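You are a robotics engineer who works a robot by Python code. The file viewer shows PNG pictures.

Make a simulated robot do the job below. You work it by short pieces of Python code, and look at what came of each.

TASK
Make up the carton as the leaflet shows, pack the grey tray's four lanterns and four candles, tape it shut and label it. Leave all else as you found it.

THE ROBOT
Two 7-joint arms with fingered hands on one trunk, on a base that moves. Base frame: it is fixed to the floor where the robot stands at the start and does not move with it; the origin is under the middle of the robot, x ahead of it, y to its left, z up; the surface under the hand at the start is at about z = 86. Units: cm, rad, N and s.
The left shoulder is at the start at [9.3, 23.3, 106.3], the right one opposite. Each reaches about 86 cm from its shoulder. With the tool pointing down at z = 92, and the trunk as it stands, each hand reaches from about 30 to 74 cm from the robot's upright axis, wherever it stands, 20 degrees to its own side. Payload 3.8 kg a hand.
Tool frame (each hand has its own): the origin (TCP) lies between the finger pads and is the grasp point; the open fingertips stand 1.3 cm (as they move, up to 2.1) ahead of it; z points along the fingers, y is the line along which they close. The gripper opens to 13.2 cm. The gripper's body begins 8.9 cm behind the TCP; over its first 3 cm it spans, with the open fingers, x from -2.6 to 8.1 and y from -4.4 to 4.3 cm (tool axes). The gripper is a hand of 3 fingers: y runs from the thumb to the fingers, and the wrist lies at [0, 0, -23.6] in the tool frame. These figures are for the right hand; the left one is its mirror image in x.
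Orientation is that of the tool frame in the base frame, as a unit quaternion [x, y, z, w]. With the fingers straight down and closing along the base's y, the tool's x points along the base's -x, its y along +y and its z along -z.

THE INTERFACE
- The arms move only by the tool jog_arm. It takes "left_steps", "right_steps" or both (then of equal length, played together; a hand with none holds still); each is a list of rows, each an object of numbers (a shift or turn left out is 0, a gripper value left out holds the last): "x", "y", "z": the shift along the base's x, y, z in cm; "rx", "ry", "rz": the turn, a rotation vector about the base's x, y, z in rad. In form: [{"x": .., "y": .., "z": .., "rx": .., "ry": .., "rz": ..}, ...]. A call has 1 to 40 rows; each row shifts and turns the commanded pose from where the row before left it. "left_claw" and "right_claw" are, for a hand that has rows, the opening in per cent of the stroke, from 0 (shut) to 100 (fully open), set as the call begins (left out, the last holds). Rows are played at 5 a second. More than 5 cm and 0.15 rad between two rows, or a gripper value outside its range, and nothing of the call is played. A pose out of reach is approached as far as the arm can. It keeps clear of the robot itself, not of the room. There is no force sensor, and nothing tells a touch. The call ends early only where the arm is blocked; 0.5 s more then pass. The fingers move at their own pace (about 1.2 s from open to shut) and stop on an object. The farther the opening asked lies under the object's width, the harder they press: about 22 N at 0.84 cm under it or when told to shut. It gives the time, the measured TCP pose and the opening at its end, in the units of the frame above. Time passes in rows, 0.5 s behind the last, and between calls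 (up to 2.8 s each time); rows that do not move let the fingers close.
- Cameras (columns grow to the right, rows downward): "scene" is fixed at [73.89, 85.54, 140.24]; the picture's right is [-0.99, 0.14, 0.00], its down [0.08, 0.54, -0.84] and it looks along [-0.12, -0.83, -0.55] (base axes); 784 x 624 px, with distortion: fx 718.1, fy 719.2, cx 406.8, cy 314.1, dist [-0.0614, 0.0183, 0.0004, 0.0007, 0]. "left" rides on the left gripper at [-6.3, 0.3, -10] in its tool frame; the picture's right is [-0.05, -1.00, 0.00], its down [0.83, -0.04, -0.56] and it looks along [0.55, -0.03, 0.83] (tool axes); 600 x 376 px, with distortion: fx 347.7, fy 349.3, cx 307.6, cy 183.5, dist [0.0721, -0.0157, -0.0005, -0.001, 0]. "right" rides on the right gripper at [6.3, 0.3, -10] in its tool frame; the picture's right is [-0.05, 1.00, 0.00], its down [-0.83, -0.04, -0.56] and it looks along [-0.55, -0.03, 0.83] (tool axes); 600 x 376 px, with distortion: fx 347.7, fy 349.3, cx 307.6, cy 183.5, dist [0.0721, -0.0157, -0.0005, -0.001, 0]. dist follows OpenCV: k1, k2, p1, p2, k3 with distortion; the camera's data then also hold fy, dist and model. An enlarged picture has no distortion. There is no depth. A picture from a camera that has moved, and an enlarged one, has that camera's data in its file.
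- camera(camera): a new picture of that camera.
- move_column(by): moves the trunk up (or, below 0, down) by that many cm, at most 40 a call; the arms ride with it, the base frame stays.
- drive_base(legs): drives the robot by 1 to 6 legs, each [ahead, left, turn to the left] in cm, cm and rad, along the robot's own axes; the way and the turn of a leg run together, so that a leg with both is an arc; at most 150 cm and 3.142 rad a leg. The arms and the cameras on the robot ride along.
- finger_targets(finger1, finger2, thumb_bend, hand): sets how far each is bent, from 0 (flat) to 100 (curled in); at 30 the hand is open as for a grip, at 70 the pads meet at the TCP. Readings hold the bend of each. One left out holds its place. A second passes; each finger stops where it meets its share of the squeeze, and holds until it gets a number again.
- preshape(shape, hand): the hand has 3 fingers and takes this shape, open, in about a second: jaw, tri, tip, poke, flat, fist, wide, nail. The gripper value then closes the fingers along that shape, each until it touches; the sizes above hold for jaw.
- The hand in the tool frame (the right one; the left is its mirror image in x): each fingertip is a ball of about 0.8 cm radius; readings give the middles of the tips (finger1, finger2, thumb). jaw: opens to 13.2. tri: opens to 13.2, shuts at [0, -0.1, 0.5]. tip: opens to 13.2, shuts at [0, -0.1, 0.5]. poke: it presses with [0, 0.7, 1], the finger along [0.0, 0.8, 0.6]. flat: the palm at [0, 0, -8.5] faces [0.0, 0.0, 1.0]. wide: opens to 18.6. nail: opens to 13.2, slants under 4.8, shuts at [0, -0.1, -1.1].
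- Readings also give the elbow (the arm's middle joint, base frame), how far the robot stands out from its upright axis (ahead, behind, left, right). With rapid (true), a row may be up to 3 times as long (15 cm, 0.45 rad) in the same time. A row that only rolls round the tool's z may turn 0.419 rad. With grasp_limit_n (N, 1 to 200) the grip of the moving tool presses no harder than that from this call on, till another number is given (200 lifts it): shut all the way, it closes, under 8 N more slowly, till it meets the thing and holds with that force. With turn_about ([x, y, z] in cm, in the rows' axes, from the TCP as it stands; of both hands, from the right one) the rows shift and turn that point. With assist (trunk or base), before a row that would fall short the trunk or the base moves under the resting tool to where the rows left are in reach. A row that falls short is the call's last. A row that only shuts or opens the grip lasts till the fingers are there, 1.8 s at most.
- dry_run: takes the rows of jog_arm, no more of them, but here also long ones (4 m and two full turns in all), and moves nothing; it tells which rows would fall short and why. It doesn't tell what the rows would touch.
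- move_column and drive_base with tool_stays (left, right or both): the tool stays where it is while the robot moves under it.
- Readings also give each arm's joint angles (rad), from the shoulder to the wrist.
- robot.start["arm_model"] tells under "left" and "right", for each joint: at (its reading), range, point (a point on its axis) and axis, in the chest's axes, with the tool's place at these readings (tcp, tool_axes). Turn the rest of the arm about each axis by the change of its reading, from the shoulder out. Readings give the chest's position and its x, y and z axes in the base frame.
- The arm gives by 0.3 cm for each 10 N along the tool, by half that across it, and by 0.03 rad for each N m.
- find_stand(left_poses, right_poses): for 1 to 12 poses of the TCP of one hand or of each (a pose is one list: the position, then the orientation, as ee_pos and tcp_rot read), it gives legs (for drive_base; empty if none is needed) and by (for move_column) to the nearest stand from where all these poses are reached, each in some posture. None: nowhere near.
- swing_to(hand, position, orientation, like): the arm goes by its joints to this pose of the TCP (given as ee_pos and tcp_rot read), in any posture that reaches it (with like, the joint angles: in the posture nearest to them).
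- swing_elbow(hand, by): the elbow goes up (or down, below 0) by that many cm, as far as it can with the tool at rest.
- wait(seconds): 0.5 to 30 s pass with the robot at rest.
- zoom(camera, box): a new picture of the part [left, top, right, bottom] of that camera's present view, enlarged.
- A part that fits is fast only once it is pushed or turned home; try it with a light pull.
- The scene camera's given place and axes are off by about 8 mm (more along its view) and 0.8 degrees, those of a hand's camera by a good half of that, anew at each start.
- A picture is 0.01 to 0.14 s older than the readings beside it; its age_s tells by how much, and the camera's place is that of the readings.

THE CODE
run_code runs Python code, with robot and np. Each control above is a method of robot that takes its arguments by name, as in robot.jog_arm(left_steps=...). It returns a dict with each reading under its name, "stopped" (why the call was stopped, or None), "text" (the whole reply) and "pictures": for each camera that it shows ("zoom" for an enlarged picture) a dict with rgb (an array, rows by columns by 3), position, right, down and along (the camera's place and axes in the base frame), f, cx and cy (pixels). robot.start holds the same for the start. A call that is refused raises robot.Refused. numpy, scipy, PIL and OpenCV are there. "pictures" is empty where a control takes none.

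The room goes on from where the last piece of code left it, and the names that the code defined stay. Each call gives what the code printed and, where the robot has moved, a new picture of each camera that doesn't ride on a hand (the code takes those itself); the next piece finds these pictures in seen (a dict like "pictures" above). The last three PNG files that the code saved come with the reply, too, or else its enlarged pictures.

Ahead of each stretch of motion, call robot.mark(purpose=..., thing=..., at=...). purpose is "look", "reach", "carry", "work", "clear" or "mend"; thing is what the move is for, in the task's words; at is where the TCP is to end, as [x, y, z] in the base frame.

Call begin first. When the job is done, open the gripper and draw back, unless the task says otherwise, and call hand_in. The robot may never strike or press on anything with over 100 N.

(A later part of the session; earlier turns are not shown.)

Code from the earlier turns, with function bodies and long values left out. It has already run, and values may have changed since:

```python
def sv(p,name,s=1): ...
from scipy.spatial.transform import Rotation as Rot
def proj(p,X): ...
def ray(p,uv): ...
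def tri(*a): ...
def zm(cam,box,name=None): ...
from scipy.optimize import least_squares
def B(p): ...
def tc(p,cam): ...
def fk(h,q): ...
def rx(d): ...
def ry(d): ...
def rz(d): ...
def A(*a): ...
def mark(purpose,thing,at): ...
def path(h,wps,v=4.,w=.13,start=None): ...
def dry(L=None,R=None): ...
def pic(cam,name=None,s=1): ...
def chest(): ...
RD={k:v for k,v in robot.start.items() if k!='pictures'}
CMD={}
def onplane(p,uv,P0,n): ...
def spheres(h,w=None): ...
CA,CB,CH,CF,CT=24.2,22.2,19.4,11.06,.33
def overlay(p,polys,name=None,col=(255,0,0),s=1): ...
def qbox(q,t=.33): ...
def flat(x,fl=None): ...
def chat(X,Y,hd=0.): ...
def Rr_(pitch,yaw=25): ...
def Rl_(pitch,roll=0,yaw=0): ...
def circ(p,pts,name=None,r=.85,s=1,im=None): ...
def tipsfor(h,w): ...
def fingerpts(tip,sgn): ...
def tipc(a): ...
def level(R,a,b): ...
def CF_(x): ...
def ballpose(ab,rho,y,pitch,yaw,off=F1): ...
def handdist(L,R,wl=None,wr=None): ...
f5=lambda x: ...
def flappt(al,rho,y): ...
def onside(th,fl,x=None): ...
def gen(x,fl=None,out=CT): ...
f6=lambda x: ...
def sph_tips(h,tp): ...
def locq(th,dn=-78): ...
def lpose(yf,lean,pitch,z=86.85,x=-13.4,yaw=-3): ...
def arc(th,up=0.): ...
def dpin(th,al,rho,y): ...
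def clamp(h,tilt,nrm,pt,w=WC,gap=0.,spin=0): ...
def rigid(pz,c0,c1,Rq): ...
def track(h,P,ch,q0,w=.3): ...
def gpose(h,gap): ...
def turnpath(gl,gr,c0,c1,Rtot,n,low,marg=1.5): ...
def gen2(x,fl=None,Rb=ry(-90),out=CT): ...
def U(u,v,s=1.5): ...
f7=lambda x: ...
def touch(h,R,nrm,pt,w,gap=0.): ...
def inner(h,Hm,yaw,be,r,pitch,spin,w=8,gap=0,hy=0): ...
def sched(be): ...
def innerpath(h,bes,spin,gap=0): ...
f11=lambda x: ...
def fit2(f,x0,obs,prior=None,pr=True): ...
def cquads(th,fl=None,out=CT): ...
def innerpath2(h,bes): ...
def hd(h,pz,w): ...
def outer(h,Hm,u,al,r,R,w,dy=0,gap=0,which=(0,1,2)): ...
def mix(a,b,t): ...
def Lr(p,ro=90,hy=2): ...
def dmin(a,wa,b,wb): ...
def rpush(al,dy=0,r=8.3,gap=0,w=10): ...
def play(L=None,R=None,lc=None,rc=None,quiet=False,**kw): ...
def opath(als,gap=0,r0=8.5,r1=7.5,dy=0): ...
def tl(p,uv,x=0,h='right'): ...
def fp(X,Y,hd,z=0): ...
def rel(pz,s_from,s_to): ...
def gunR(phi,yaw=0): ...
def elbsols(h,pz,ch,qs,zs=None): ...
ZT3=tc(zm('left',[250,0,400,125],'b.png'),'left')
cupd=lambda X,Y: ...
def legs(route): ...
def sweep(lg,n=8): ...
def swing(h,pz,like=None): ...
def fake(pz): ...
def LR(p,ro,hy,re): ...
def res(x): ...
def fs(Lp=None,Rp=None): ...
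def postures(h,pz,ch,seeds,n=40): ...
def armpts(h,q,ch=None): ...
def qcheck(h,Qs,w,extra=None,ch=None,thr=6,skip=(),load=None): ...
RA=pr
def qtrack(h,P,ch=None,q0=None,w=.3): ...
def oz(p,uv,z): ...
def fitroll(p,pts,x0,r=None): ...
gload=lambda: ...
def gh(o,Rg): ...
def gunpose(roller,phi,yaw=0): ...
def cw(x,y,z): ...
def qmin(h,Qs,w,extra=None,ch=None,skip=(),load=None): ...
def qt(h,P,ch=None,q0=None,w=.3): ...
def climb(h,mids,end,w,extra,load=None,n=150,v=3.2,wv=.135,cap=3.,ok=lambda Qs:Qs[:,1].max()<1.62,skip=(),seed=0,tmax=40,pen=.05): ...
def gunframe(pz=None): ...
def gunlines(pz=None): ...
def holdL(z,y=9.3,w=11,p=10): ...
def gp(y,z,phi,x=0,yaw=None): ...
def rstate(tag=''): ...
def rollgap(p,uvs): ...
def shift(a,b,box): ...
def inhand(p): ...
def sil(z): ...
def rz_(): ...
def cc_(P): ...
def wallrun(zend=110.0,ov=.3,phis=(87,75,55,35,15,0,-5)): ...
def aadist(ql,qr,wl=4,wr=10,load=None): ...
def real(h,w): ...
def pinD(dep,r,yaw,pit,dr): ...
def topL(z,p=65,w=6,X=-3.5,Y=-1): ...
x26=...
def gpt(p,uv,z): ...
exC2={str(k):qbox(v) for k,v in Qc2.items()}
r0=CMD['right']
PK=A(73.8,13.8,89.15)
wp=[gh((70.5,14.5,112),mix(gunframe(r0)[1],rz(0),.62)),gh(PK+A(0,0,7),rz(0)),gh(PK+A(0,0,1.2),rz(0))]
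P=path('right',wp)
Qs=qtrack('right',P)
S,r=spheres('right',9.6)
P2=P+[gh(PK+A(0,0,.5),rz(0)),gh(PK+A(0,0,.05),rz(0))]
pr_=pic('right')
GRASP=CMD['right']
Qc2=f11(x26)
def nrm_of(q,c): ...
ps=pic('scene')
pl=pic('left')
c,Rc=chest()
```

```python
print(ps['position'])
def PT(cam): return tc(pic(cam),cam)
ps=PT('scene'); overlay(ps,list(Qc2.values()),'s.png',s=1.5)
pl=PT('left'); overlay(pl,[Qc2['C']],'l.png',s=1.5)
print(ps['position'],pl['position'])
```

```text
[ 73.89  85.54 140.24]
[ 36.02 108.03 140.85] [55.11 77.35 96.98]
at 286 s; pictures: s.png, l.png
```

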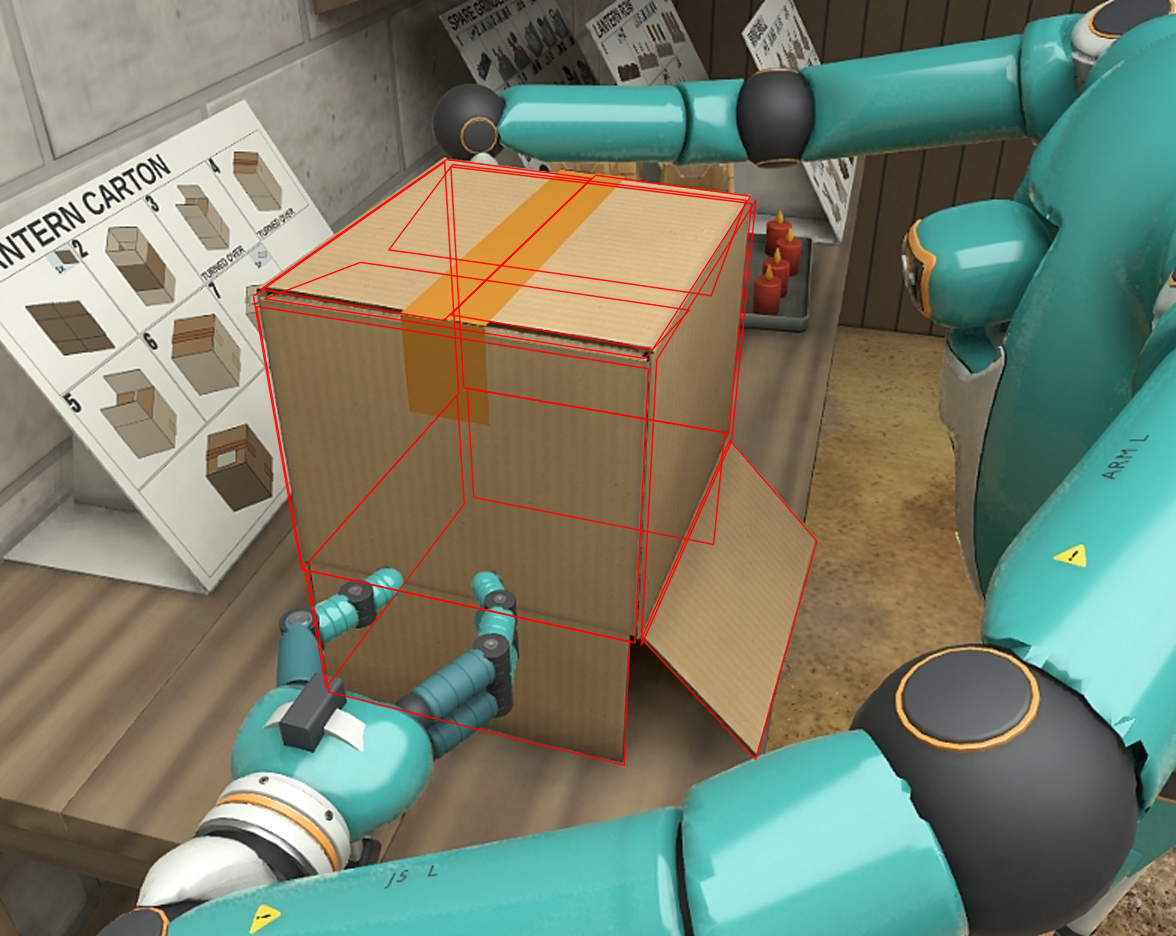

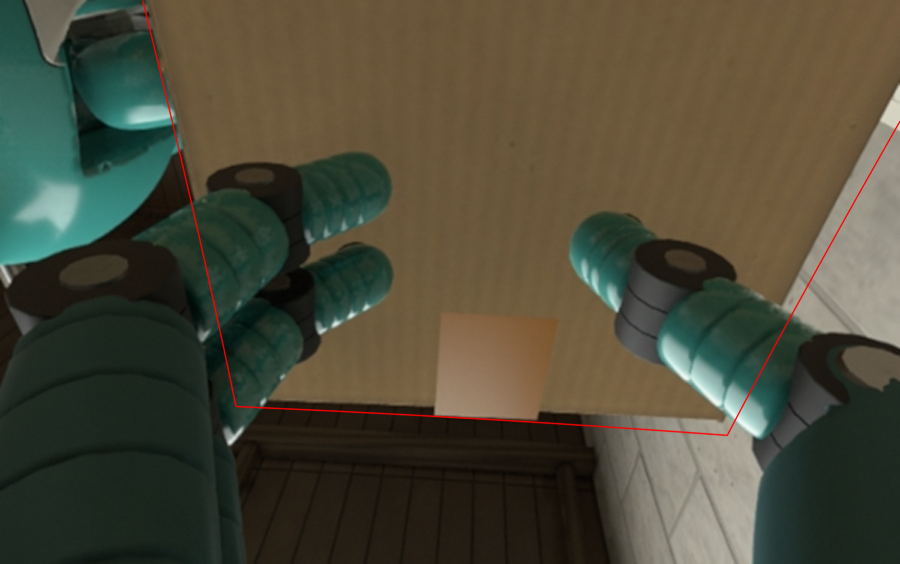

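```python
W1=[(GRASP[0]+A(0,0,.3),GRASP[1])]
up=[(GRASP[0]+A(0,0,6),GRASP[1]),(A(68,14,107),GRASP[1])]
P=[GRASP,GRASP]+path('right',up)
Qs=qtrack('right',P); qcheck('right',Qs,12.4,exC2)
dry(R=P)
mark('clear','tape gun',up[-1][0])
ok=play(R=P,rc=93)
pr_=PT('right'); RT1=pr_; sv(pr_,'r.png',1.8)
```

```text
right ik 0.00 q [ 1.5   0.68 -0.74  1.27  1.3  -1.97  0.66] elb z 111.0 118.7 end [ 46.    -3.94 118.7 ]
{'table': (1.1, 0, 33), 'printer': (2.4, 2, 35), 'label': (5.6, 4, 33), 'leaflet': (1.8, 1, 25), 'lanterns': (1.8, 1, 7), 'shelf': (3.9, 7, 10)}
every row is in reach
right fingertips at the last pose, as now bent (base frame): [[74.1, -12.8, 106.9], [73.6, -15.1, 107.0], [62.6, -11.2, 106.3]]
t 289.4 stopped None stand [12.67 29.86 -0.01]
right [ 67.8   14.22 106.99] err [-0.2   0.22 -0.01] rerr [-0.06 -0.1   0.09] w 12.36 q [ 1.59  0.76 -0.95  1.29  1.48 -1.84  0.7 ] elb [ 45.37  -4.99 121.68]
at 289 s; pictures: scene, r.png
```

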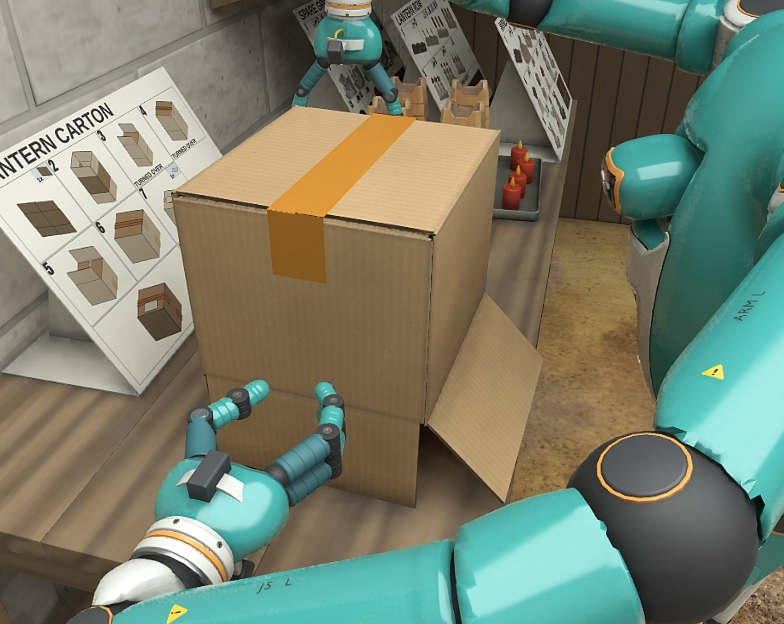

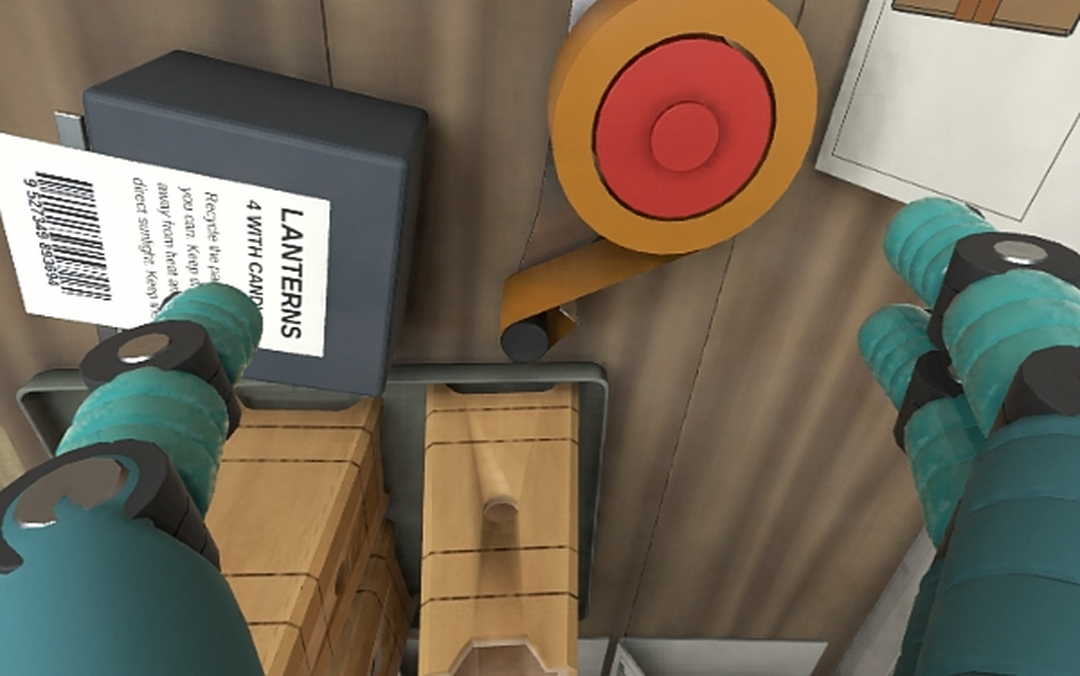

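```python
ZA=tc(zm('right',[100,190,360,376]),'right'); sv(ZA,'a.png',2)
ZB=tc(zm('scene',[365,60,505,145]),'scene'); sv(ZB,'b.png',1.5)
print(ZA['rgb'].shape,ZB['rgb'].shape,ZT3['rgb'].shape)
sv(ZT3,'c.png',2)
```

```text
(377, 600, 3) (630, 784, 3) (377, 600, 3)
at 289 s; pictures: a.png, b.png, c.png
```

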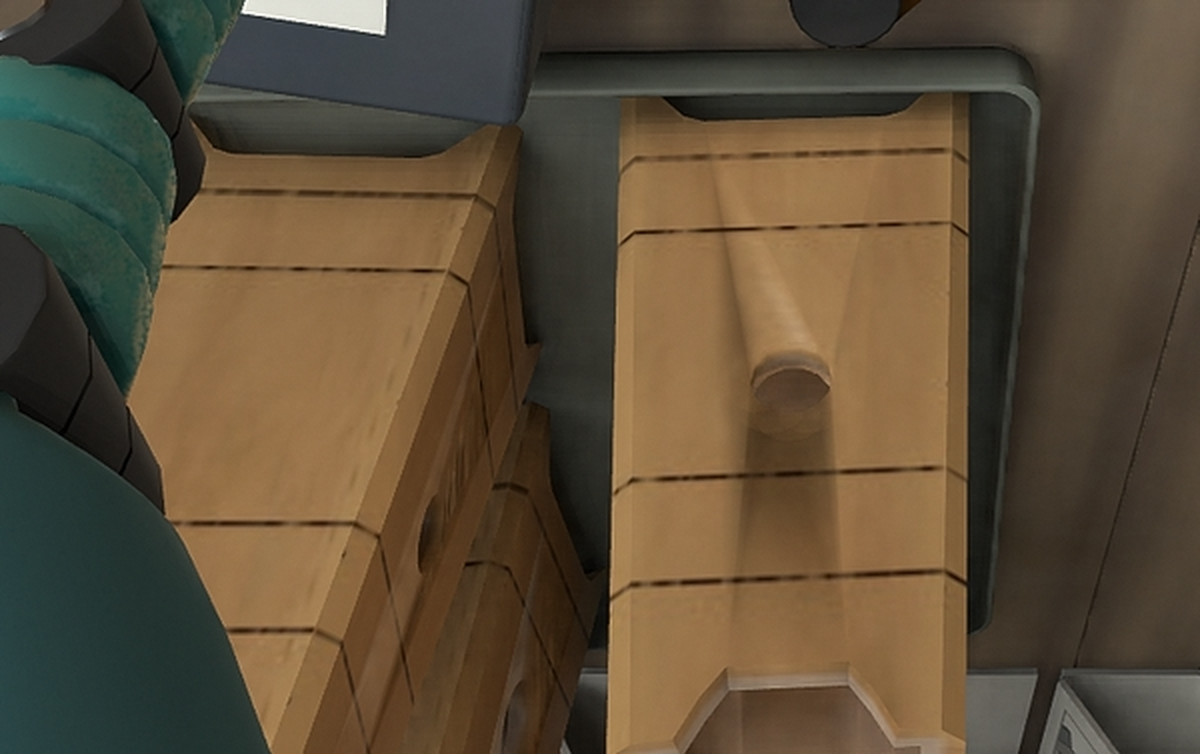

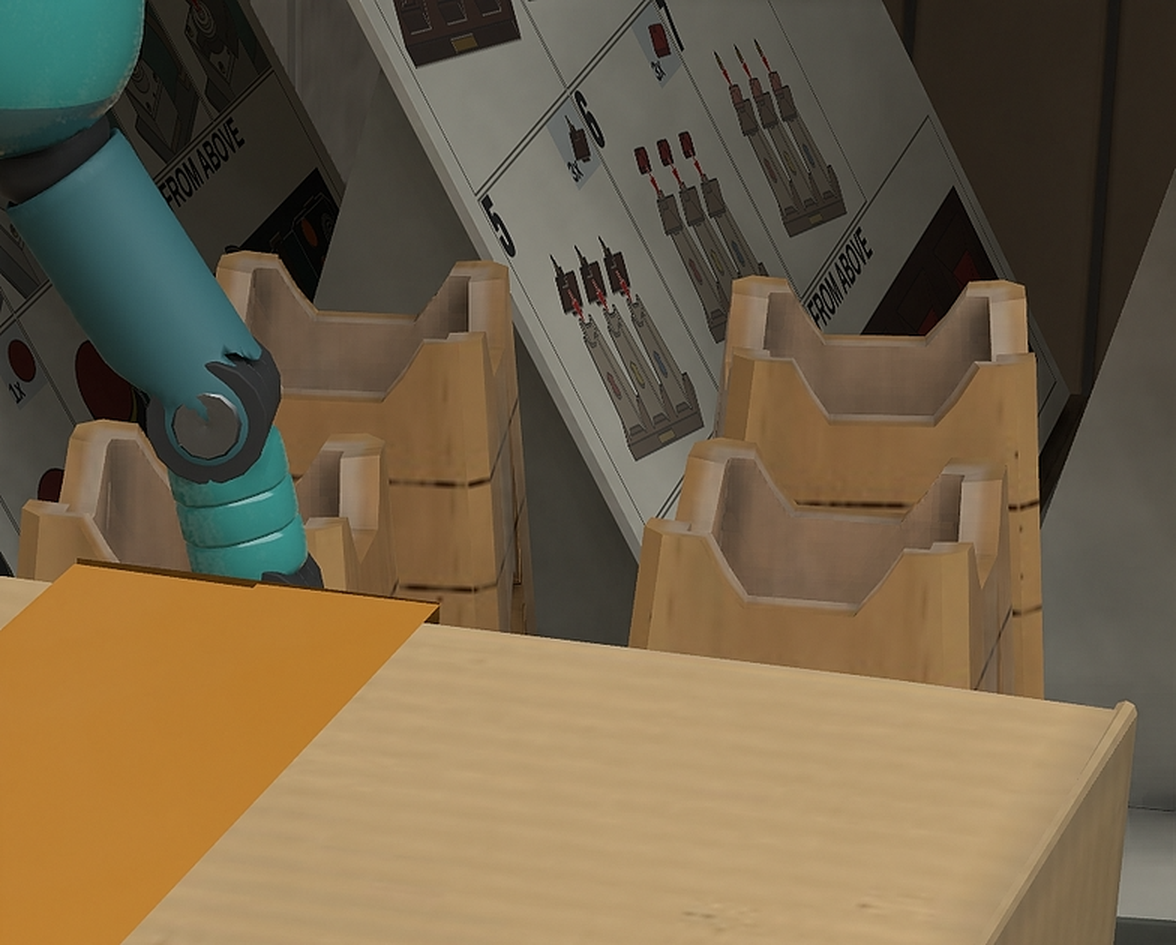

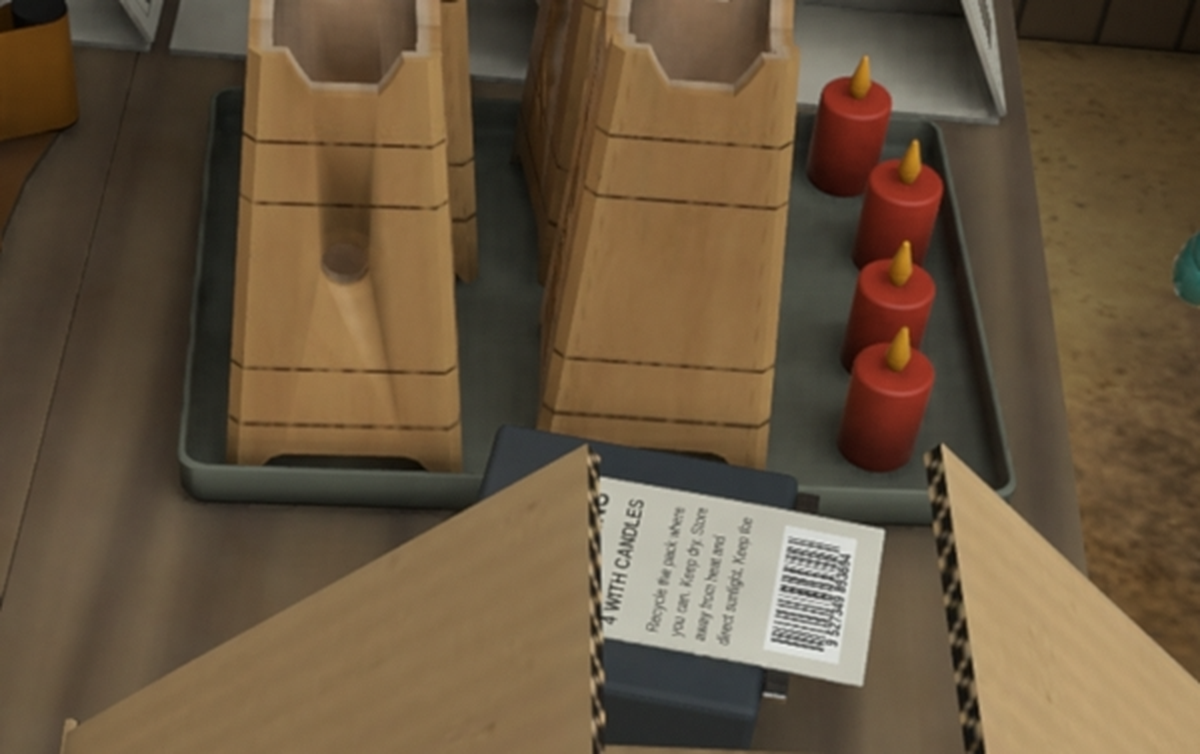

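```python
F={'hole':((791,380),(346,262)),'notch-':((727,672),(380,92)),'notch+':((849,666),(305,91)),
'l4-':((628,586),(430,146)),'l4+':((945,571),(255,141)),'l3-':((632,481),(437,208)),'l3+':((945,467),(251,203)),
'l2-':((635,233),(449,372)),'l2+':((951,223),(244,367)),'l1-':((637,159),(452,428)),'l1+':((951,150),(241,423)),
'N l4+':((316,630),(608,133)),'N l3+':((356,522),(598,196)),'N l2+':((446,269),(565,357)),'N l1+':((475,195),(554,412))}
FP={}
for k,(a,b) in F.items():
    X,e=tri((ZA,U(*a,2)),(ZT3,U(*b,2))); FP[k]=X; print(k,X.round(2),e)
Pp=np.array([FP[k] for k in FP if k[0]=='l']); c=Pp.mean(0); n=np.linalg.svd(Pp-c)[2][2]; print(c,n)
for nm,uv in (('top-',(428,55)),('top+',(260,50)),('foot-',(453,470)),('foot+',(238,463))):
    print(nm,np.array(onplane(ZT3,U(*uv,2),c,n)).round(2))
for nm,uv in (('NL f+',(660,532)),('NL f-',(968,560)),('NL b+',(700,441)),('NL b-',(1000,465)),('NR f+',(752,358)),('NR f-',(1030,363)),('NR b+',(740,278)),('NR b-',(1020,283)),('FL f+',(38,514)),('FL f-',(340,528)),('FL b+',(82,422)),('FL b-',(375,438)),('FR f-',(478,343)),('FR b+',(225,254)),('FR b-',(500,264))):
    print(nm,oz(ZB,U(*uv,1.5),104.4).round(2))
```

```text
hole [66.97 -2.81 97.1 ] [0.34, 0.34]
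notch- [ 66.18 -12.2   97.8 ] [0.09, 0.09]
notch+ [ 69.23 -14.33  96.31] [0.02, 0.02]
l4- [64.05 -7.05 99.04] [0.19, 0.19]
l4+ [ 66.04  25.24 120.19] [0.17, 0.17]
l3- [63.79 -6.92 96.62] [0.26, 0.26]
l3+ [ 69.     5.12 104.97] [0.13, 0.13]
l2- [63.17 -4.11 91.67] [0.37, 0.37]
l2+ [70.36 -0.68 94.24] [0.22, 0.22]
l1- [62.96 -3.67 89.46] [0.38, 0.38]
l1+ [70.62 -1.04 91.42] [0.22, 0.22]
N l4+ [57.76 -7.8  99.63] [0.21, 0.21]
N l3+ [57.9  -7.66 97.19] [0.22, 0.22]
N l2+ [58.7  -5.57 91.62] [0.3, 0.3]
N l1+ [58.94 -5.19 89.35] [0.3, 0.3]
[66.25  0.86 98.45] [ 0.8  -0.44  0.42]
top- [ 63.5    9.5  112.79]
top+ [ 66.37  21.47 119.91]
foot- [ 63.76 -61.2   37.83]
foot+ [70.16  1.8  91.98]
NL f+ [ 57.76  -4.18 104.4 ]
NL f- [ 51.75  -4.05 104.4 ]
NL b+ [ 58.15 -10.05 104.4 ]
NL b- [ 52.08 -10.06 104.4 ]
NR f+ [ 58.21 -15.92 104.4 ]
NR f- [ 52.55 -17.09 104.4 ]
NR b+ [ 59.58 -21.7  104.4 ]
NR b- [ 53.65 -22.91 104.4 ]
FL f+ [ 69.64  -2.13 104.4 ]
FL f- [ 63.77  -2.82 104.4 ]
FL b+ [ 70.46  -8.03 104.4 ]
FL b- [ 64.49  -8.54 104.4 ]
FR f- [ 63.98 -15.48 104.4 ]
FR b+ [ 70.85 -20.57 104.4 ]
FR b- [ 64.85 -21.39 104.4 ]
at 289 s; pictures: none, as the robot has not moved
```

```python
cands=[(k,v) for k,v in list(globals().items()) if isinstance(v,dict) and 'rgb' in v and 'position' in v]
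tiles=[]
for k,v in cands:
    pos=np.array(v['position'])
    for fr,Xs in (('T',A([55,-7,95],[67,-18,95])),('B',np.array([B(A(55,-7,95)),B(A(67,-18,95))]))):
        uv=proj(v,Xs); h,w=v['rgb'].shape[:2]
        if (uv>0).all() and (uv[:,0]<w).all() and (uv[:,1]<h).all(): print(k,fr,pos.round(0),round(v['f']),uv.round(0).tolist())
```

```text
S0 T [ 74.  86. 140.] 718 [[448.0, 218.0], [358.0, 192.0]]
S0 B [ 74.  86. 140.] 718 [[464.0, 164.0], [411.0, 137.0]]
Z1 T [ 74.  86. 140.] 1961 [[302.0, 132.0], [58.0, 61.0]]
Z3 T [ 31.  -2. 115.] 484 [[305.0, 265.0], [180.0, 374.0]]
z T [ 74.  86. 140.] 2534 [[346.0, 567.0], [31.0, 475.0]]
z B [ 74.  86. 140.] 2534 [[405.0, 376.0], [217.0, 279.0]]
S0c T [ 74.  86. 142.] 718 [[444.0, 213.0], [355.0, 186.0]]
S0c B [ 74.  86. 142.] 718 [[460.0, 158.0], [407.0, 130.0]]
s5 T [ 36. 108. 141.] 718 [[461.0, 160.0], [408.0, 132.0]]
s5 B [ 36. 108. 141.] 718 [[514.0, 125.0], [490.0, 100.0]]
s7 T [ 36. 108. 141.] 718 [[461.0, 160.0], [408.0, 132.0]]
s7 B [ 36. 108. 141.] 718 [[514.0, 125.0], [490.0, 100.0]]
s8 T [ 36. 108. 141.] 718 [[461.0, 160.0], [408.0, 132.0]]
s8 B [ 36. 108. 141.] 718 [[514.0, 125.0], [490.0, 100.0]]
s9 T [ 36. 108. 141.] 718 [[461.0, 160.0], [408.0, 132.0]]
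s9 B [ 36. 108. 141.] 718 [[514.0, 125.0], [490.0, 100.0]]
s10 T [ 36. 108. 141.] 718 [[461.0, 160.0], [408.0, 132.0]]
s10 B [ 36. 108. 141.] 718 [[514.0, 125.0], [490.0, 100.0]]
L9 T [87. 58. 96.] 348 [[268.0, 104.0], [339.0, 108.0]]
L9 B [87. 58. 96.] 348 [[279.0, 106.0], [321.0, 108.0]]
s11 T [ 36. 108. 141.] 718 [[461.0, 160.0], [408.0, 132.0]]
s11 B [ 36. 108. 141.] 718 [[514.0, 125.0], [490.0, 100.0]]
s12 T [ 36. 108. 141.] 718 [[461.0, 160.0], [408.0, 132.0]]
s12 B [ 36. 108. 141.] 718 [[514.0, 125.0], [490.0, 100.0]]
s13 T [ 36. 108. 141.] 718 [[461.0, 160.0], [408.0, 132.0]]
s13 B [ 36. 108. 141.] 718 [[514.0, 125.0], [490.0, 100.0]]
s14 T [ 36. 108. 141.] 718 [[461.0, 160.0], [408.0, 132.0]]
s14 B [ 36. 108. 141.] 718 [[514.0, 125.0], [490.0, 100.0]]
s15 T [ 36. 108. 141.] 718 [[461.0, 160.0], [408.0, 132.0]]
s15 B [ 36. 108. 141.] 718 [[514.0, 125.0], [490.0, 100.0]]
Sa T [ 36. 108. 141.] 718 [[461.0, 160.0], [408.0, 132.0]]
Sa B [ 36. 108. 141.] 718 [[514.0, 125.0], [490.0, 100.0]]
s16 T [ 36. 108. 141.] 718 [[461.0, 160.0], [408.0, 132.0]]
s16 B [ 36. 108. 141.] 718 [[514.0, 125.0], [490.0, 100.0]]
s17 T [ 36. 108. 141.] 718 [[461.0, 160.0], [408.0, 132.0]]
s17 B [ 36. 108. 141.] 718 [[514.0, 125.0], [490.0, 100.0]]
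s18 T [ 36. 108. 141.] 718 [[461.0, 160.0], [408.0, 132.0]]
s18 B [ 36. 108. 141.] 718 [[514.0, 125.0], [490.0, 100.0]]
ps T [ 36. 108. 141.] 718 [[461.0, 160.0], [408.0, 132.0]]
ps B [ 36. 108. 141.] 718 [[514.0, 125.0], [490.0, 100.0]]
pr_ T [ 67.  21. 117.] 348 [[143.0, 296.0], [270.0, 361.0]]
s0c T [ 36. 108. 141.] 718 [[461.0, 160.0], [408.0, 132.0]]
s0c B [ 36. 108. 141.] 718 [[514.0, 125.0], [490.0, 100.0]]
ZT3 T [ 61.  63. 146.] 1079 [[334.0, 136.0], [185.0, 36.0]]
LK B [ 47.  48. 152.] 348 [[247.0, 336.0], [224.0, 301.0]]
pl2 T [ 56.  67. 125.] 348 [[336.0, 50.0], [285.0, 32.0]]
p2 T [ 56.  67. 125.] 348 [[334.0, 50.0], [282.0, 32.0]]
RT1 T [ 67.  21. 117.] 348 [[143.0, 296.0], [270.0, 361.0]]
ZA T [ 67.  21. 117.] 722 [[122.0, 214.0], [380.0, 348.0]]
at 289 s; pictures: none, as the robot has not moved
```

```python
ZF=86.25
# params: b (base half), t (top half), H, chamfer, heights of 4 lines, then x,y,yaw of NL,NR,FL,FR
def lpt(x,i,sx,sy,h,kind):
    b,t,H,c=x[:4]; w=b+(t-b)*h/H; cx,cy,yw=x[8+3*i:11+3*i]
    p={'y':(sx*(w-c),sy*w),'x':(sx*w,sy*(w-c)),'m':(sx*(w-c/2),sy*(w-c/2))}[kind]
    return A(cx,cy,ZF+h)+rz(yw).apply([p[0],p[1],0])
def hh(x,l): return {0:0,5:x[2]}.get(l,x[3+l] if 0<l<5 else 0)
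O=[]
for l,(a,b_),(c_,d_) in ((4,F['l4-'],F['l4+']),(3,F['l3-'],F['l3+']),(2,F['l2-'],F['l2+']),(1,F['l1-'],F['l1+'])):
    O+=[(ZA,U(*a,2),2,-1,1,l,'y'),(ZT3,U(*b_,2),2,-1,1,l,'y'),(ZA,U(*c_,2),2,1,1,l,'y'),(ZT3,U(*d_,2),2,1,1,l,'y')]
    a,b_=F['N l%d+'%l]; O+=[(ZA,U(*a,2),0,1,1,l,'y'),(ZT3,U(*b_,2),0,1,1,l,'y')]
for l,uv in ((4,(779,148)),(3,(775,209)),(2,(762,371)),(1,(758,426))): O.append((ZT3,U(*uv,2),0,-1,1,l,'y'))
for l,uv in ((4,(342,645)),(3,(379,537)),(2,(468,286)),(1,(495,210))): O.append((ZA,U(*uv,2),0,1,1,l,'x'))
O+=[(ZA,U(504,126,2),0,1,1,0,'y'),(ZA,U(521,130,2),0,1,1,0,'x'),(ZA,U(540,345,2),0,1,-1,0,'x'),(ZT3,U(428,55,2),2,-1,1,5,'y'),(ZT3,U(260,50,2),2,1,1,5,'y'),(ZT3,U(453,470,2),2,-1,1,0,'y')]
for i,sx,sy,uv,k in ((0,1,1,(662,533),'y'),(0,-1,1,(956,553),'y'),(0,1,-1,(696,443),'x'),(0,-1,-1,(1005,468),'x'),(1,1,1,(754,358),'y'),(1,-1,1,(1022,366),'y'),(1,1,-1,(733,280),'x'),(1,-1,-1,(1025,286),'x'),(2,1,1,(38,514),'y'),(2,-1,1,(331,529),'y'),(2,1,-1,(77,426),'x'),(2,-1,-1,(384,444),'x'),(3,-1,1,(468,343),'y'),(3,1,-1,(219,259),'x'),(3,-1,-1,(508,267),'x')):
    O.append((ZB,U(*uv,1.5),i,sx,sy,5,k))
OD=[np.array(ray(o[0],o[1])[1]).reshape(-1) for o in O]
def lres(x):
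    r=[]
    for (p,uv,i,sx,sy,l,k),d in zip(O,OD):
        v=lpt(x,i,sx,sy,hh(x,l),k)-p['position']
        if p is ZB: v=v+x[20]*p['right']+x[21]*p['down']
        if p is ZT3: v=v+x[22]*p['right']+x[23]*p['down']
        v=v-d*(v@d); r+=[v@p['right']/.08,v@p['down']/.08]
    return np.r_[r,x[20:24]/.4]
x0=np.r_[4.7,3.2,18.2,.4,2,4.5,11,13.5,55,-7,0,55,-19,8,67,-5.5,5,67,-18,5,0,0,0,0]
s=least_squares(lres,x0,loss='soft_l1'); XL=s.x; print(XL.round(2)); print(np.abs(s.fun).max(),s.fun.std())
def lwire(x,i):
    o=[]
    for h in (0,x[2]): o.append(np.array([lpt(x,i,sx,sy,h,k) for sx,sy,k in((1,1,'y'),(1,1,'x'),(1,-1,'x'),(1,-1,'y'),(-1,-1,'y'),(-1,-1,'x'),(-1,1,'x'),(-1,1,'y'))]))
    return o+[np.array([o[0][j],o[1][j]]) for j in range(8)]
Wl=sum([lwire(XL,i) for i in range(4)],[])
overlay(ZA,Wl,'a.png',s=1.5); overlay(ZT3,Wl,'b.png',s=1.5); overlay(RA,Wl,'c.png',s=1.5)
```

```text
[  4.63   3.21  17.19   0.4    2.73   5.19  11.81  14.09  55.22  -9.76   1.17  56.3  -22.21  11.54  67.63  -7.89   5.44  67.85 -20.76   8.78  -0.17  -0.18
   0.43  -0.44]
7.665320786757307 0.988703252861556
at 289 s; pictures: a.png, b.png, c.png
```

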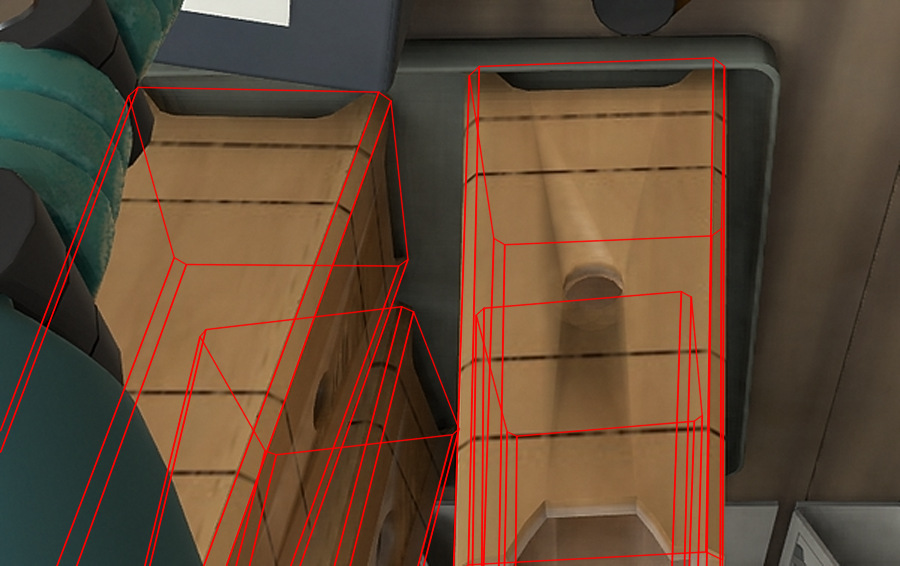

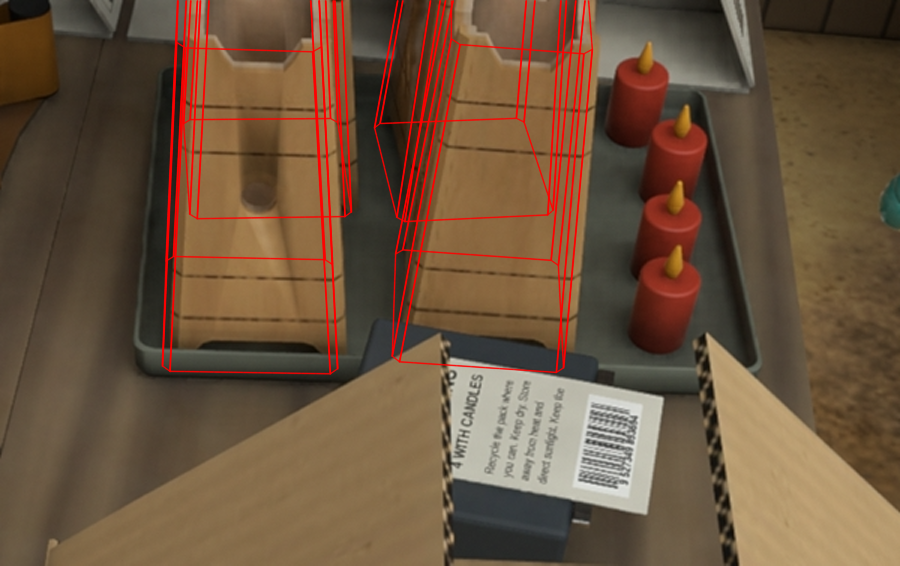

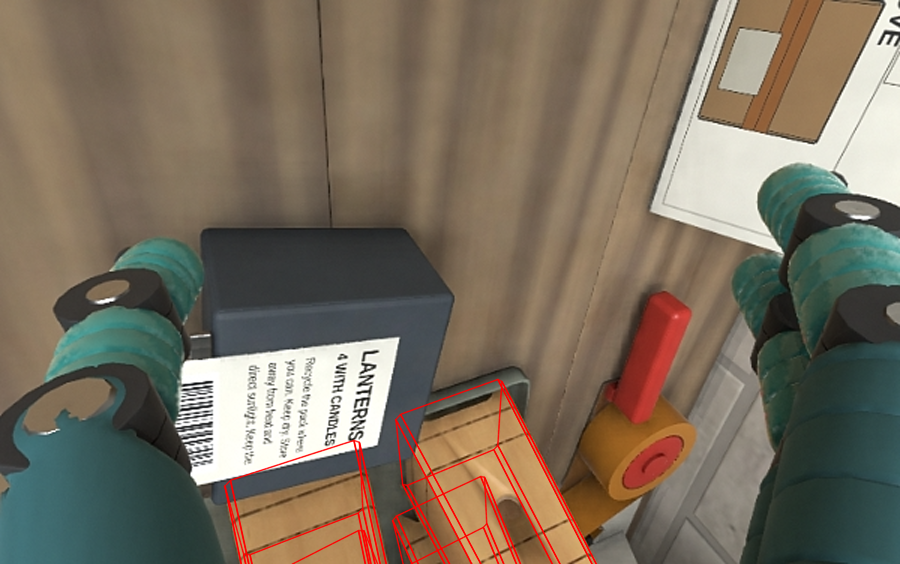

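```python
RF=Rot.from_matrix(np.c_[[1,0,0],[0,-1,0],[0,0,-1]])   # down, camera on the far side
def Rp(p,yaw=0,side=0): return rz(yaw)*rx(side)*ry(-p)*RF
print(Rp(20).apply([0,0,1]),Rp(20).apply([1,0,0]))
def bestq(h,pz,ch,seed,n=30):
    o=postures(h,pz,ch,seed,n); o=[(e,q) for e,q in o if q[1]<1.62]
    return o
seed=[1.6,.7,-.9,1.4,1.4,-1.7,2.2]
for st in ((12.67,29.86,-.01),):
  ch=chat(*st)
  for Yc in (44,38,33):
    print('Yc',Yc)
    for nm,pz in (('over flap p15+30',(A(50,Yc-10,132),Rp(45))),('over p15+15',(A(50,Yc-6,133),Rp(30))),('vert z120 p15',(A(50.5,Yc-5,120),Rp(15))),('near-left',(A(50.5,Yc+4,101.5),Rp(15))),('near mid z120',(A(50.5,Yc-1,120),Rp(15))),('far over',(A(59.5,Yc-6,133),Rp(40))),('far-left',(A(59.5,Yc+4,101.5),Rp(35))),('candle near',(A(49,Yc+5.5,91.5),Rp(0))),('candle near hi',(A(49,Yc+5.5,112),Rp(0))),('candle far',(A(60,Yc+5.5,91.5),Rp(0,180))),('candle far hi',(A(60,Yc+5.5,115),Rp(0,180)))):
        o=bestq('right',pz,ch,seed if 'candle far' not in nm else seed[:6]+[-.8],12)
        print('  ',nm,len(o),(o[0][0].round(0),o[-1][0].round(0),o[len(o)//2][1].round(2)) if o else '')
```

```text
[ 0.34  0.   -0.94] [0.94 0.   0.34]
Yc 44
   over flap p15+30 0 
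   over p15+15 12 (array([ 33.,   9., 148.]), array([ 33.,   9., 148.]), array([ 2.62,  0.57, -1.44,  1.42,  1.99, -1.62,  2.99]))
   vert z120 p15 12 (array([ 37.,  10., 145.]), array([ 37.,  10., 145.]), array([ 2.51,  0.51, -1.62,  1.52,  2.16, -1.39,  2.99]))
   near-left 5 (array([ 35.,  24., 140.]), array([ 35.,  24., 140.]), array([ 2.58,  0.03, -2.04,  1.4 ,  2.4 , -0.88,  2.99]))
   near mid z120 9 (array([ 37.,  14., 143.]), array([ 37.,  14., 143.]), array([ 2.5 ,  0.39, -1.58,  1.37,  2.15, -1.44,  2.99]))
   far over 12 (array([ 43.,  12., 136.]), array([ 38.,  10., 144.]), array([ 2.35,  0.48, -1.19,  1.32,  1.5 , -1.73,  2.91]))
   far-left 12 (array([ 43.,  20., 110.]), array([ 44.,  19., 113.]), array([ 1.55, -0.07, -0.97,  1.35,  0.61, -1.83,  2.99]))
   candle near 12 (array([ 42.,  21., 109.]), array([ 42.,  23., 127.]), array([ 1.45, -0.16, -0.95,  1.14,  1.05, -1.81,  2.99]))
   candle near hi 11 (array([ 42.,  21., 132.]), array([ 41.,  21., 134.]), array([ 2.16,  0.08, -1.26,  1.02,  1.93, -1.67,  2.99]))
   candle far 0 
   candle far hi 0 
Yc 38
   over flap p15+30 0 
   over p15+15 12 (array([ 33.,   3., 148.]), array([ 33.,   3., 148.]), array([ 2.59,  0.75, -1.42,  1.61,  1.99, -1.62,  2.99]))
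   vert z120 p15 12 (array([ 37.,   4., 145.]), array([ 37.,   4., 145.]), array([ 2.49,  0.69, -1.62,  1.7 ,  2.13, -1.38,  2.99]))
   near-left 3 (array([ 34.,  21., 143.]), array([ 34.,  21., 143.]), array([ 2.64,  0.16, -2.12,  1.64,  2.39, -0.74,  2.99]))
   near mid z120 12 (array([ 37.,   8., 145.]), array([ 37.,   8., 145.]), array([ 2.51,  0.57, -1.63,  1.58,  2.16, -1.38,  2.99]))
   far over 12 (array([ 44.,   6., 136.]), array([ 38.,   4., 144.]), array([ 2.31,  0.66, -1.18,  1.51,  1.53, -1.73,  2.91]))
   far-left 12 (array([ 44.,  15., 108.]), array([ 45.,  14., 111.]), array([ 1.45,  0.09, -0.95,  1.6 ,  0.61, -1.91,  2.99]))
   candle near 12 (array([ 42.,  16., 105.]), array([ 43.,  19., 131.]), array([ 1.27, -0.05, -0.86,  1.42,  0.95, -1.97,  2.99]))
   candle near hi 11 (array([ 42.,  14., 137.]), array([ 42.,  14., 137.]), array([ 2.25,  0.32, -1.49,  1.32,  2.15, -1.48,  2.99]))
   candle far 12 (array([ 44.,  19., 111.]), array([ 45.,  18., 119.]), array([ 1.69,  0.04, -1.29,  0.88,  1.51, -1.51, -0.41]))
   candle far hi 12 (array([ 43.,  22., 127.]), array([ 42.,  21., 132.]), array([ 2.13,  0.06, -1.2 ,  0.59,  1.78, -1.82, -0.56]))
Yc 33
   over flap p15+30 0 
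   over p15+15 12 (array([ 34.,  -2., 146.]), array([ 33.,  -2., 146.]), array([ 2.49,  0.88, -1.3 ,  1.73,  1.94, -1.7 ,  2.99]))
   vert z120 p15 12 (array([ 37.,  -1., 144.]), array([ 37.,  -1., 144.]), array([ 2.42,  0.84, -1.56,  1.83,  2.07, -1.43,  2.99]))
   near-left 3 (array([ 34.,  18., 145.]), array([ 34.,  18., 145.]), array([ 2.67,  0.26, -2.19,  1.81,  2.35, -0.65,  2.99]))
   near mid z120 12 (array([ 37.,   3., 145.]), array([ 37.,   3., 145.]), array([ 2.48,  0.72, -1.62,  1.73,  2.12, -1.39,  2.99]))
   far over 12 (array([ 43.,   1., 136.]), array([ 37.,  -1., 143.]), array([ 2.27,  0.81, -1.17,  1.63,  1.56, -1.72,  2.89]))
   far-left 12 (array([ 45.,  10., 108.]), array([ 46.,   9., 110.]), array([ 1.39,  0.22, -0.93,  1.77,  0.64, -1.95,  2.99]))
   candle near 1 (array([ 43.,  16., 134.]), array([ 43.,  16., 134.]), array([ 2.22,  0.24, -2.02,  1.61,  2.19, -0.84,  2.99]))
   candle near hi 12 (array([ 42.,  10., 138.]), array([ 42.,  10., 138.]), array([ 2.26,  0.48, -1.54,  1.52,  2.17, -1.43,  2.99]))
   candle far 12 (array([ 45.,  13., 110.]), array([ 47.,  12., 120.]), array([ 1.64,  0.22, -1.3 ,  1.13,  1.51, -1.51, -0.35]))
   candle far hi 12 (array([ 46.,  15., 127.]), array([ 44.,  14., 133.]), array([ 2.07,  0.28, -1.23,  0.92,  1.84, -1.79, -0.46]))
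at 289 s; pictures: none, as the robot has not moved
```

```python
RN=rz(180)*RF
def Rn(p,yaw=0,side=0): return rz(yaw)*rx(side)*ry(-p)*RN
def rng_(pz,ch,sd):
    o=bestq('right',pz,ch,sd,14)
    return (len(o),o[0][0].round(0),o[-1][0].round(0),o[len(o)//2][1].round(2)) if o else 0
sd=[1.8,.5,-1.,1.4,1.4,-1.6,-.4]
ch=chest()
for Yc in (44,36):
    print('Yc',Yc)
    for nm,pz in (('over flap p45',(A(52,Yc-10,132),Rn(45))),('over p30',(A(52,Yc-6,133),Rn(30))),('over p30 yaw30',(A(52,Yc-6,133),Rn(30,30))),('over p18',(A(52,Yc-6,133),Rn(18))),('vert z120 p18',(A(50.5,Yc-5,120),Rn(18))),('near-left',(A(50.5,Yc+4,101.5),Rn(18))),('near-left y90',(A(50.5,Yc+4,101.5),Rn(18,90))),('near-right y-90',(A(50.5,Yc-5,101.5),Rn(18,-90))),('same hi',(A(50.5,Yc-5,120),Rn(18,-90))),('far over',(A(59.5,Yc-6,133),Rn(40))),('far-left',(A(59.5,Yc+4,101.5),Rn(35)))):
        s_=list(sd); s_[6]=-2 if 'y90' in nm else 1 if ('y-90' in nm or 'same' in nm) else -.4
        print('  ',nm,rng_(pz,ch,s_))
for nm,pz in (('NL',(A(55.2,-9.8,101.3),Rn(18,1))),('NR',(A(56.3,-22.2,101.3),Rn(18,11))),('FL',(A(67.6,-7.9,101.3),Rn(35,5))),('FR',(A(67.8,-20.8,101.3),Rn(35,9))),('cand',(A(45,-8,91),Rn(0))),('cand4',(A(46,-28,91),Rn(0)))):
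    print(nm,rng_(pz,ch,[1.3,.9,-.8,1.6,1.3,-1.6,-1.2]))
```

```text
Yc 44
   over flap p45 (14, array([ 41.,   6., 141.]), array([ 35.,   4., 147.]), array([ 2.44,  0.68, -1.23,  1.76,  1.61, -1.71,  0.05]))
   over p30 (14, array([ 40.,  11., 141.]), array([ 35.,   9., 146.]), array([ 2.45,  0.51, -1.21,  1.37,  1.79, -1.78, -0.14]))
   over p30 yaw30 (14, array([ 43.,   7., 137.]), array([ 38.,   4., 144.]), array([ 2.29,  0.63, -1.04,  1.5 ,  1.78, -1.66, -0.6 ]))
   over p18 (14, array([ 40.,  12., 141.]), array([ 36.,  11., 145.]), array([ 2.44,  0.46, -1.21,  1.14,  1.93, -1.86, -0.27]))
   vert z120 p18 (14, array([ 45.,  10., 134.]), array([ 40.,   9., 142.]), array([ 2.23,  0.47, -1.22,  1.56,  1.81, -1.68,  0.02]))
   near-left (14, array([ 45.,  18., 120.]), array([ 43.,  19., 132.]), array([ 1.98,  0.11, -1.36,  1.44,  1.48, -1.51,  0.17]))
   near-left y90 (14, array([ 46.,  13., 113.]), array([ 46.,  11., 128.]), array([ 1.75,  0.28, -1.19,  1.49,  1.6 , -1.34, -1.58]))
   near-right y-90 (14, array([ 46.,  17., 123.]), array([ 43.,  18., 131.]), array([ 2.01,  0.16, -1.47,  1.26,  1.85, -1.73,  1.47]))
   same hi (14, array([ 40.,  19., 137.]), array([ 38.,  19., 139.]), array([ 2.34,  0.19, -1.43,  0.97,  2.09, -1.98,  1.26]))
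   far over (14, array([ 42.,  11., 138.]), array([ 37.,  10., 145.]), array([ 2.39,  0.5 , -1.26,  1.32,  1.56, -1.68, -0.23]))
   far-left (14, array([ 45.,  18., 117.]), array([ 43.,  20., 130.]), array([ 1.95,  0.09, -1.43,  1.36,  1.17, -1.47,  0.14]))
Yc 36
   over flap p45 (14, array([ 40.,  -2., 140.]), array([ 34.,  -4., 146.]), array([ 2.37,  0.92, -1.18,  1.96,  1.63, -1.72, -0.  ]))
   over p30 (14, array([ 40.,   3., 141.]), array([ 35.,   1., 146.]), array([ 2.41,  0.76, -1.21,  1.61,  1.83, -1.77, -0.15]))
   over p30 yaw30 (14, array([ 43.,  -0., 136.]), array([ 37.,  -3., 143.]), array([ 2.22,  0.86, -1.  ,  1.68,  1.84, -1.67, -0.64]))
   over p18 (14, array([ 41.,   4., 141.]), array([ 36.,   3., 146.]), array([ 2.39,  0.7 , -1.22,  1.4 ,  1.98, -1.85, -0.26]))
   vert z120 p18 (14, array([ 45.,   2., 134.]), array([ 39.,   1., 142.]), array([ 2.18,  0.72, -1.22,  1.8 ,  1.85, -1.66,  0.01]))
   near-left (14, array([ 47.,  11., 120.]), array([ 45.,  11., 133.]), array([ 1.92,  0.35, -1.37,  1.76,  1.47, -1.51,  0.24]))
   near-left y90 (14, array([ 47.,   5., 112.]), array([ 47.,   3., 128.]), array([ 1.68,  0.52, -1.19,  1.75,  1.63, -1.34, -1.57]))
   near-right y-90 (14, array([ 47.,   9., 124.]), array([ 45.,  11., 133.]), array([ 1.96,  0.41, -1.48,  1.58,  1.84, -1.7 ,  1.53]))
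   same hi (14, array([ 43.,  10., 137.]), array([ 39.,  11., 142.]), array([ 2.3 ,  0.47, -1.44,  1.33,  2.12, -1.92,  1.33]))
   far over (14, array([ 43.,   3., 138.]), array([ 37.,   2., 145.]), array([ 2.34,  0.74, -1.25,  1.56,  1.59, -1.68, -0.23]))
   far-left (14, array([ 47.,  10., 116.]), array([ 45.,  12., 131.]), array([ 1.88,  0.34, -1.43,  1.68,  1.13, -1.5 ,  0.21]))
NL (3, array([ 25., -25., 112.]), array([ 23., -26., 121.]), array([ 0.64,  1.57, -0.33,  2.05,  1.49, -1.44, -0.92]))
NR (2, array([ 23., -25., 110.]), array([ 20., -26., 118.]), array([ 0.35,  1.53,  0.  ,  1.67,  1.55, -1.47, -1.56]))
FL (14, array([ 31., -19., 104.]), array([ 28., -23., 126.]), array([ 0.99,  1.47, -0.76,  1.86,  1.27, -1.09, -0.96]))
FR (8, array([ 29., -20., 105.]), array([ 25., -25., 122.]), array([ 0.63,  1.4 , -0.26,  1.51,  1.43, -1.17, -1.56]))
cand (3, array([ 21., -26., 112.]), array([ 22., -26., 119.]), array([ 0.53,  1.58, -0.52,  2.19,  1.52, -1.44, -0.81]))
cand4 (1, array([ 17., -25., 109.]), array([ 17., -25., 109.]), array([ 0.11,  1.26,  0.25,  1.63,  1.26, -1.81, -1.56]))
at 289 s; pictures: none, as the robot has not moved
```

```python
HZ1=tc(zm('scene',[140,350,370,560]),'scene'); sv(HZ1,'a.png',1.5)
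HZ2=tc(zm('scene',[280,0,420,125]),'scene'); sv(HZ2,'b.png',1.5)
S,r=real('right',6.8); print(np.c_[S,r].round(2)[:8]); print(np.c_[S,r].round(2)[16:24])
```

```text
[[ 1.2   4.2   0.5   0.85]
 [ 1.2   4.68 -0.66  0.95]
 [ 1.2   5.33 -1.81  1.2 ]
 [ 1.2   5.7  -3.31  1.05]
 [ 1.2   6.12 -4.81  1.3 ]
 [ 1.2   5.11 -6.27  1.15]
 [ 1.2   4.1  -7.74  1.15]
 [ 1.2   3.1  -9.2   1.3 ]]
[[ 0.   -4.32  0.42  0.85]
 [ 0.   -4.77 -0.7   0.95]
 [ 0.   -5.39 -1.83  1.2 ]
 [ 0.   -5.73 -3.32  1.05]
 [ 0.   -6.12 -4.82  1.3 ]
 [ 0.   -5.11 -6.28  1.15]
 [ 0.   -4.1  -7.74  1.15]
 [ 0.   -3.1  -9.2   1.3 ]]
at 289 s; pictures: a.png, b.png
```

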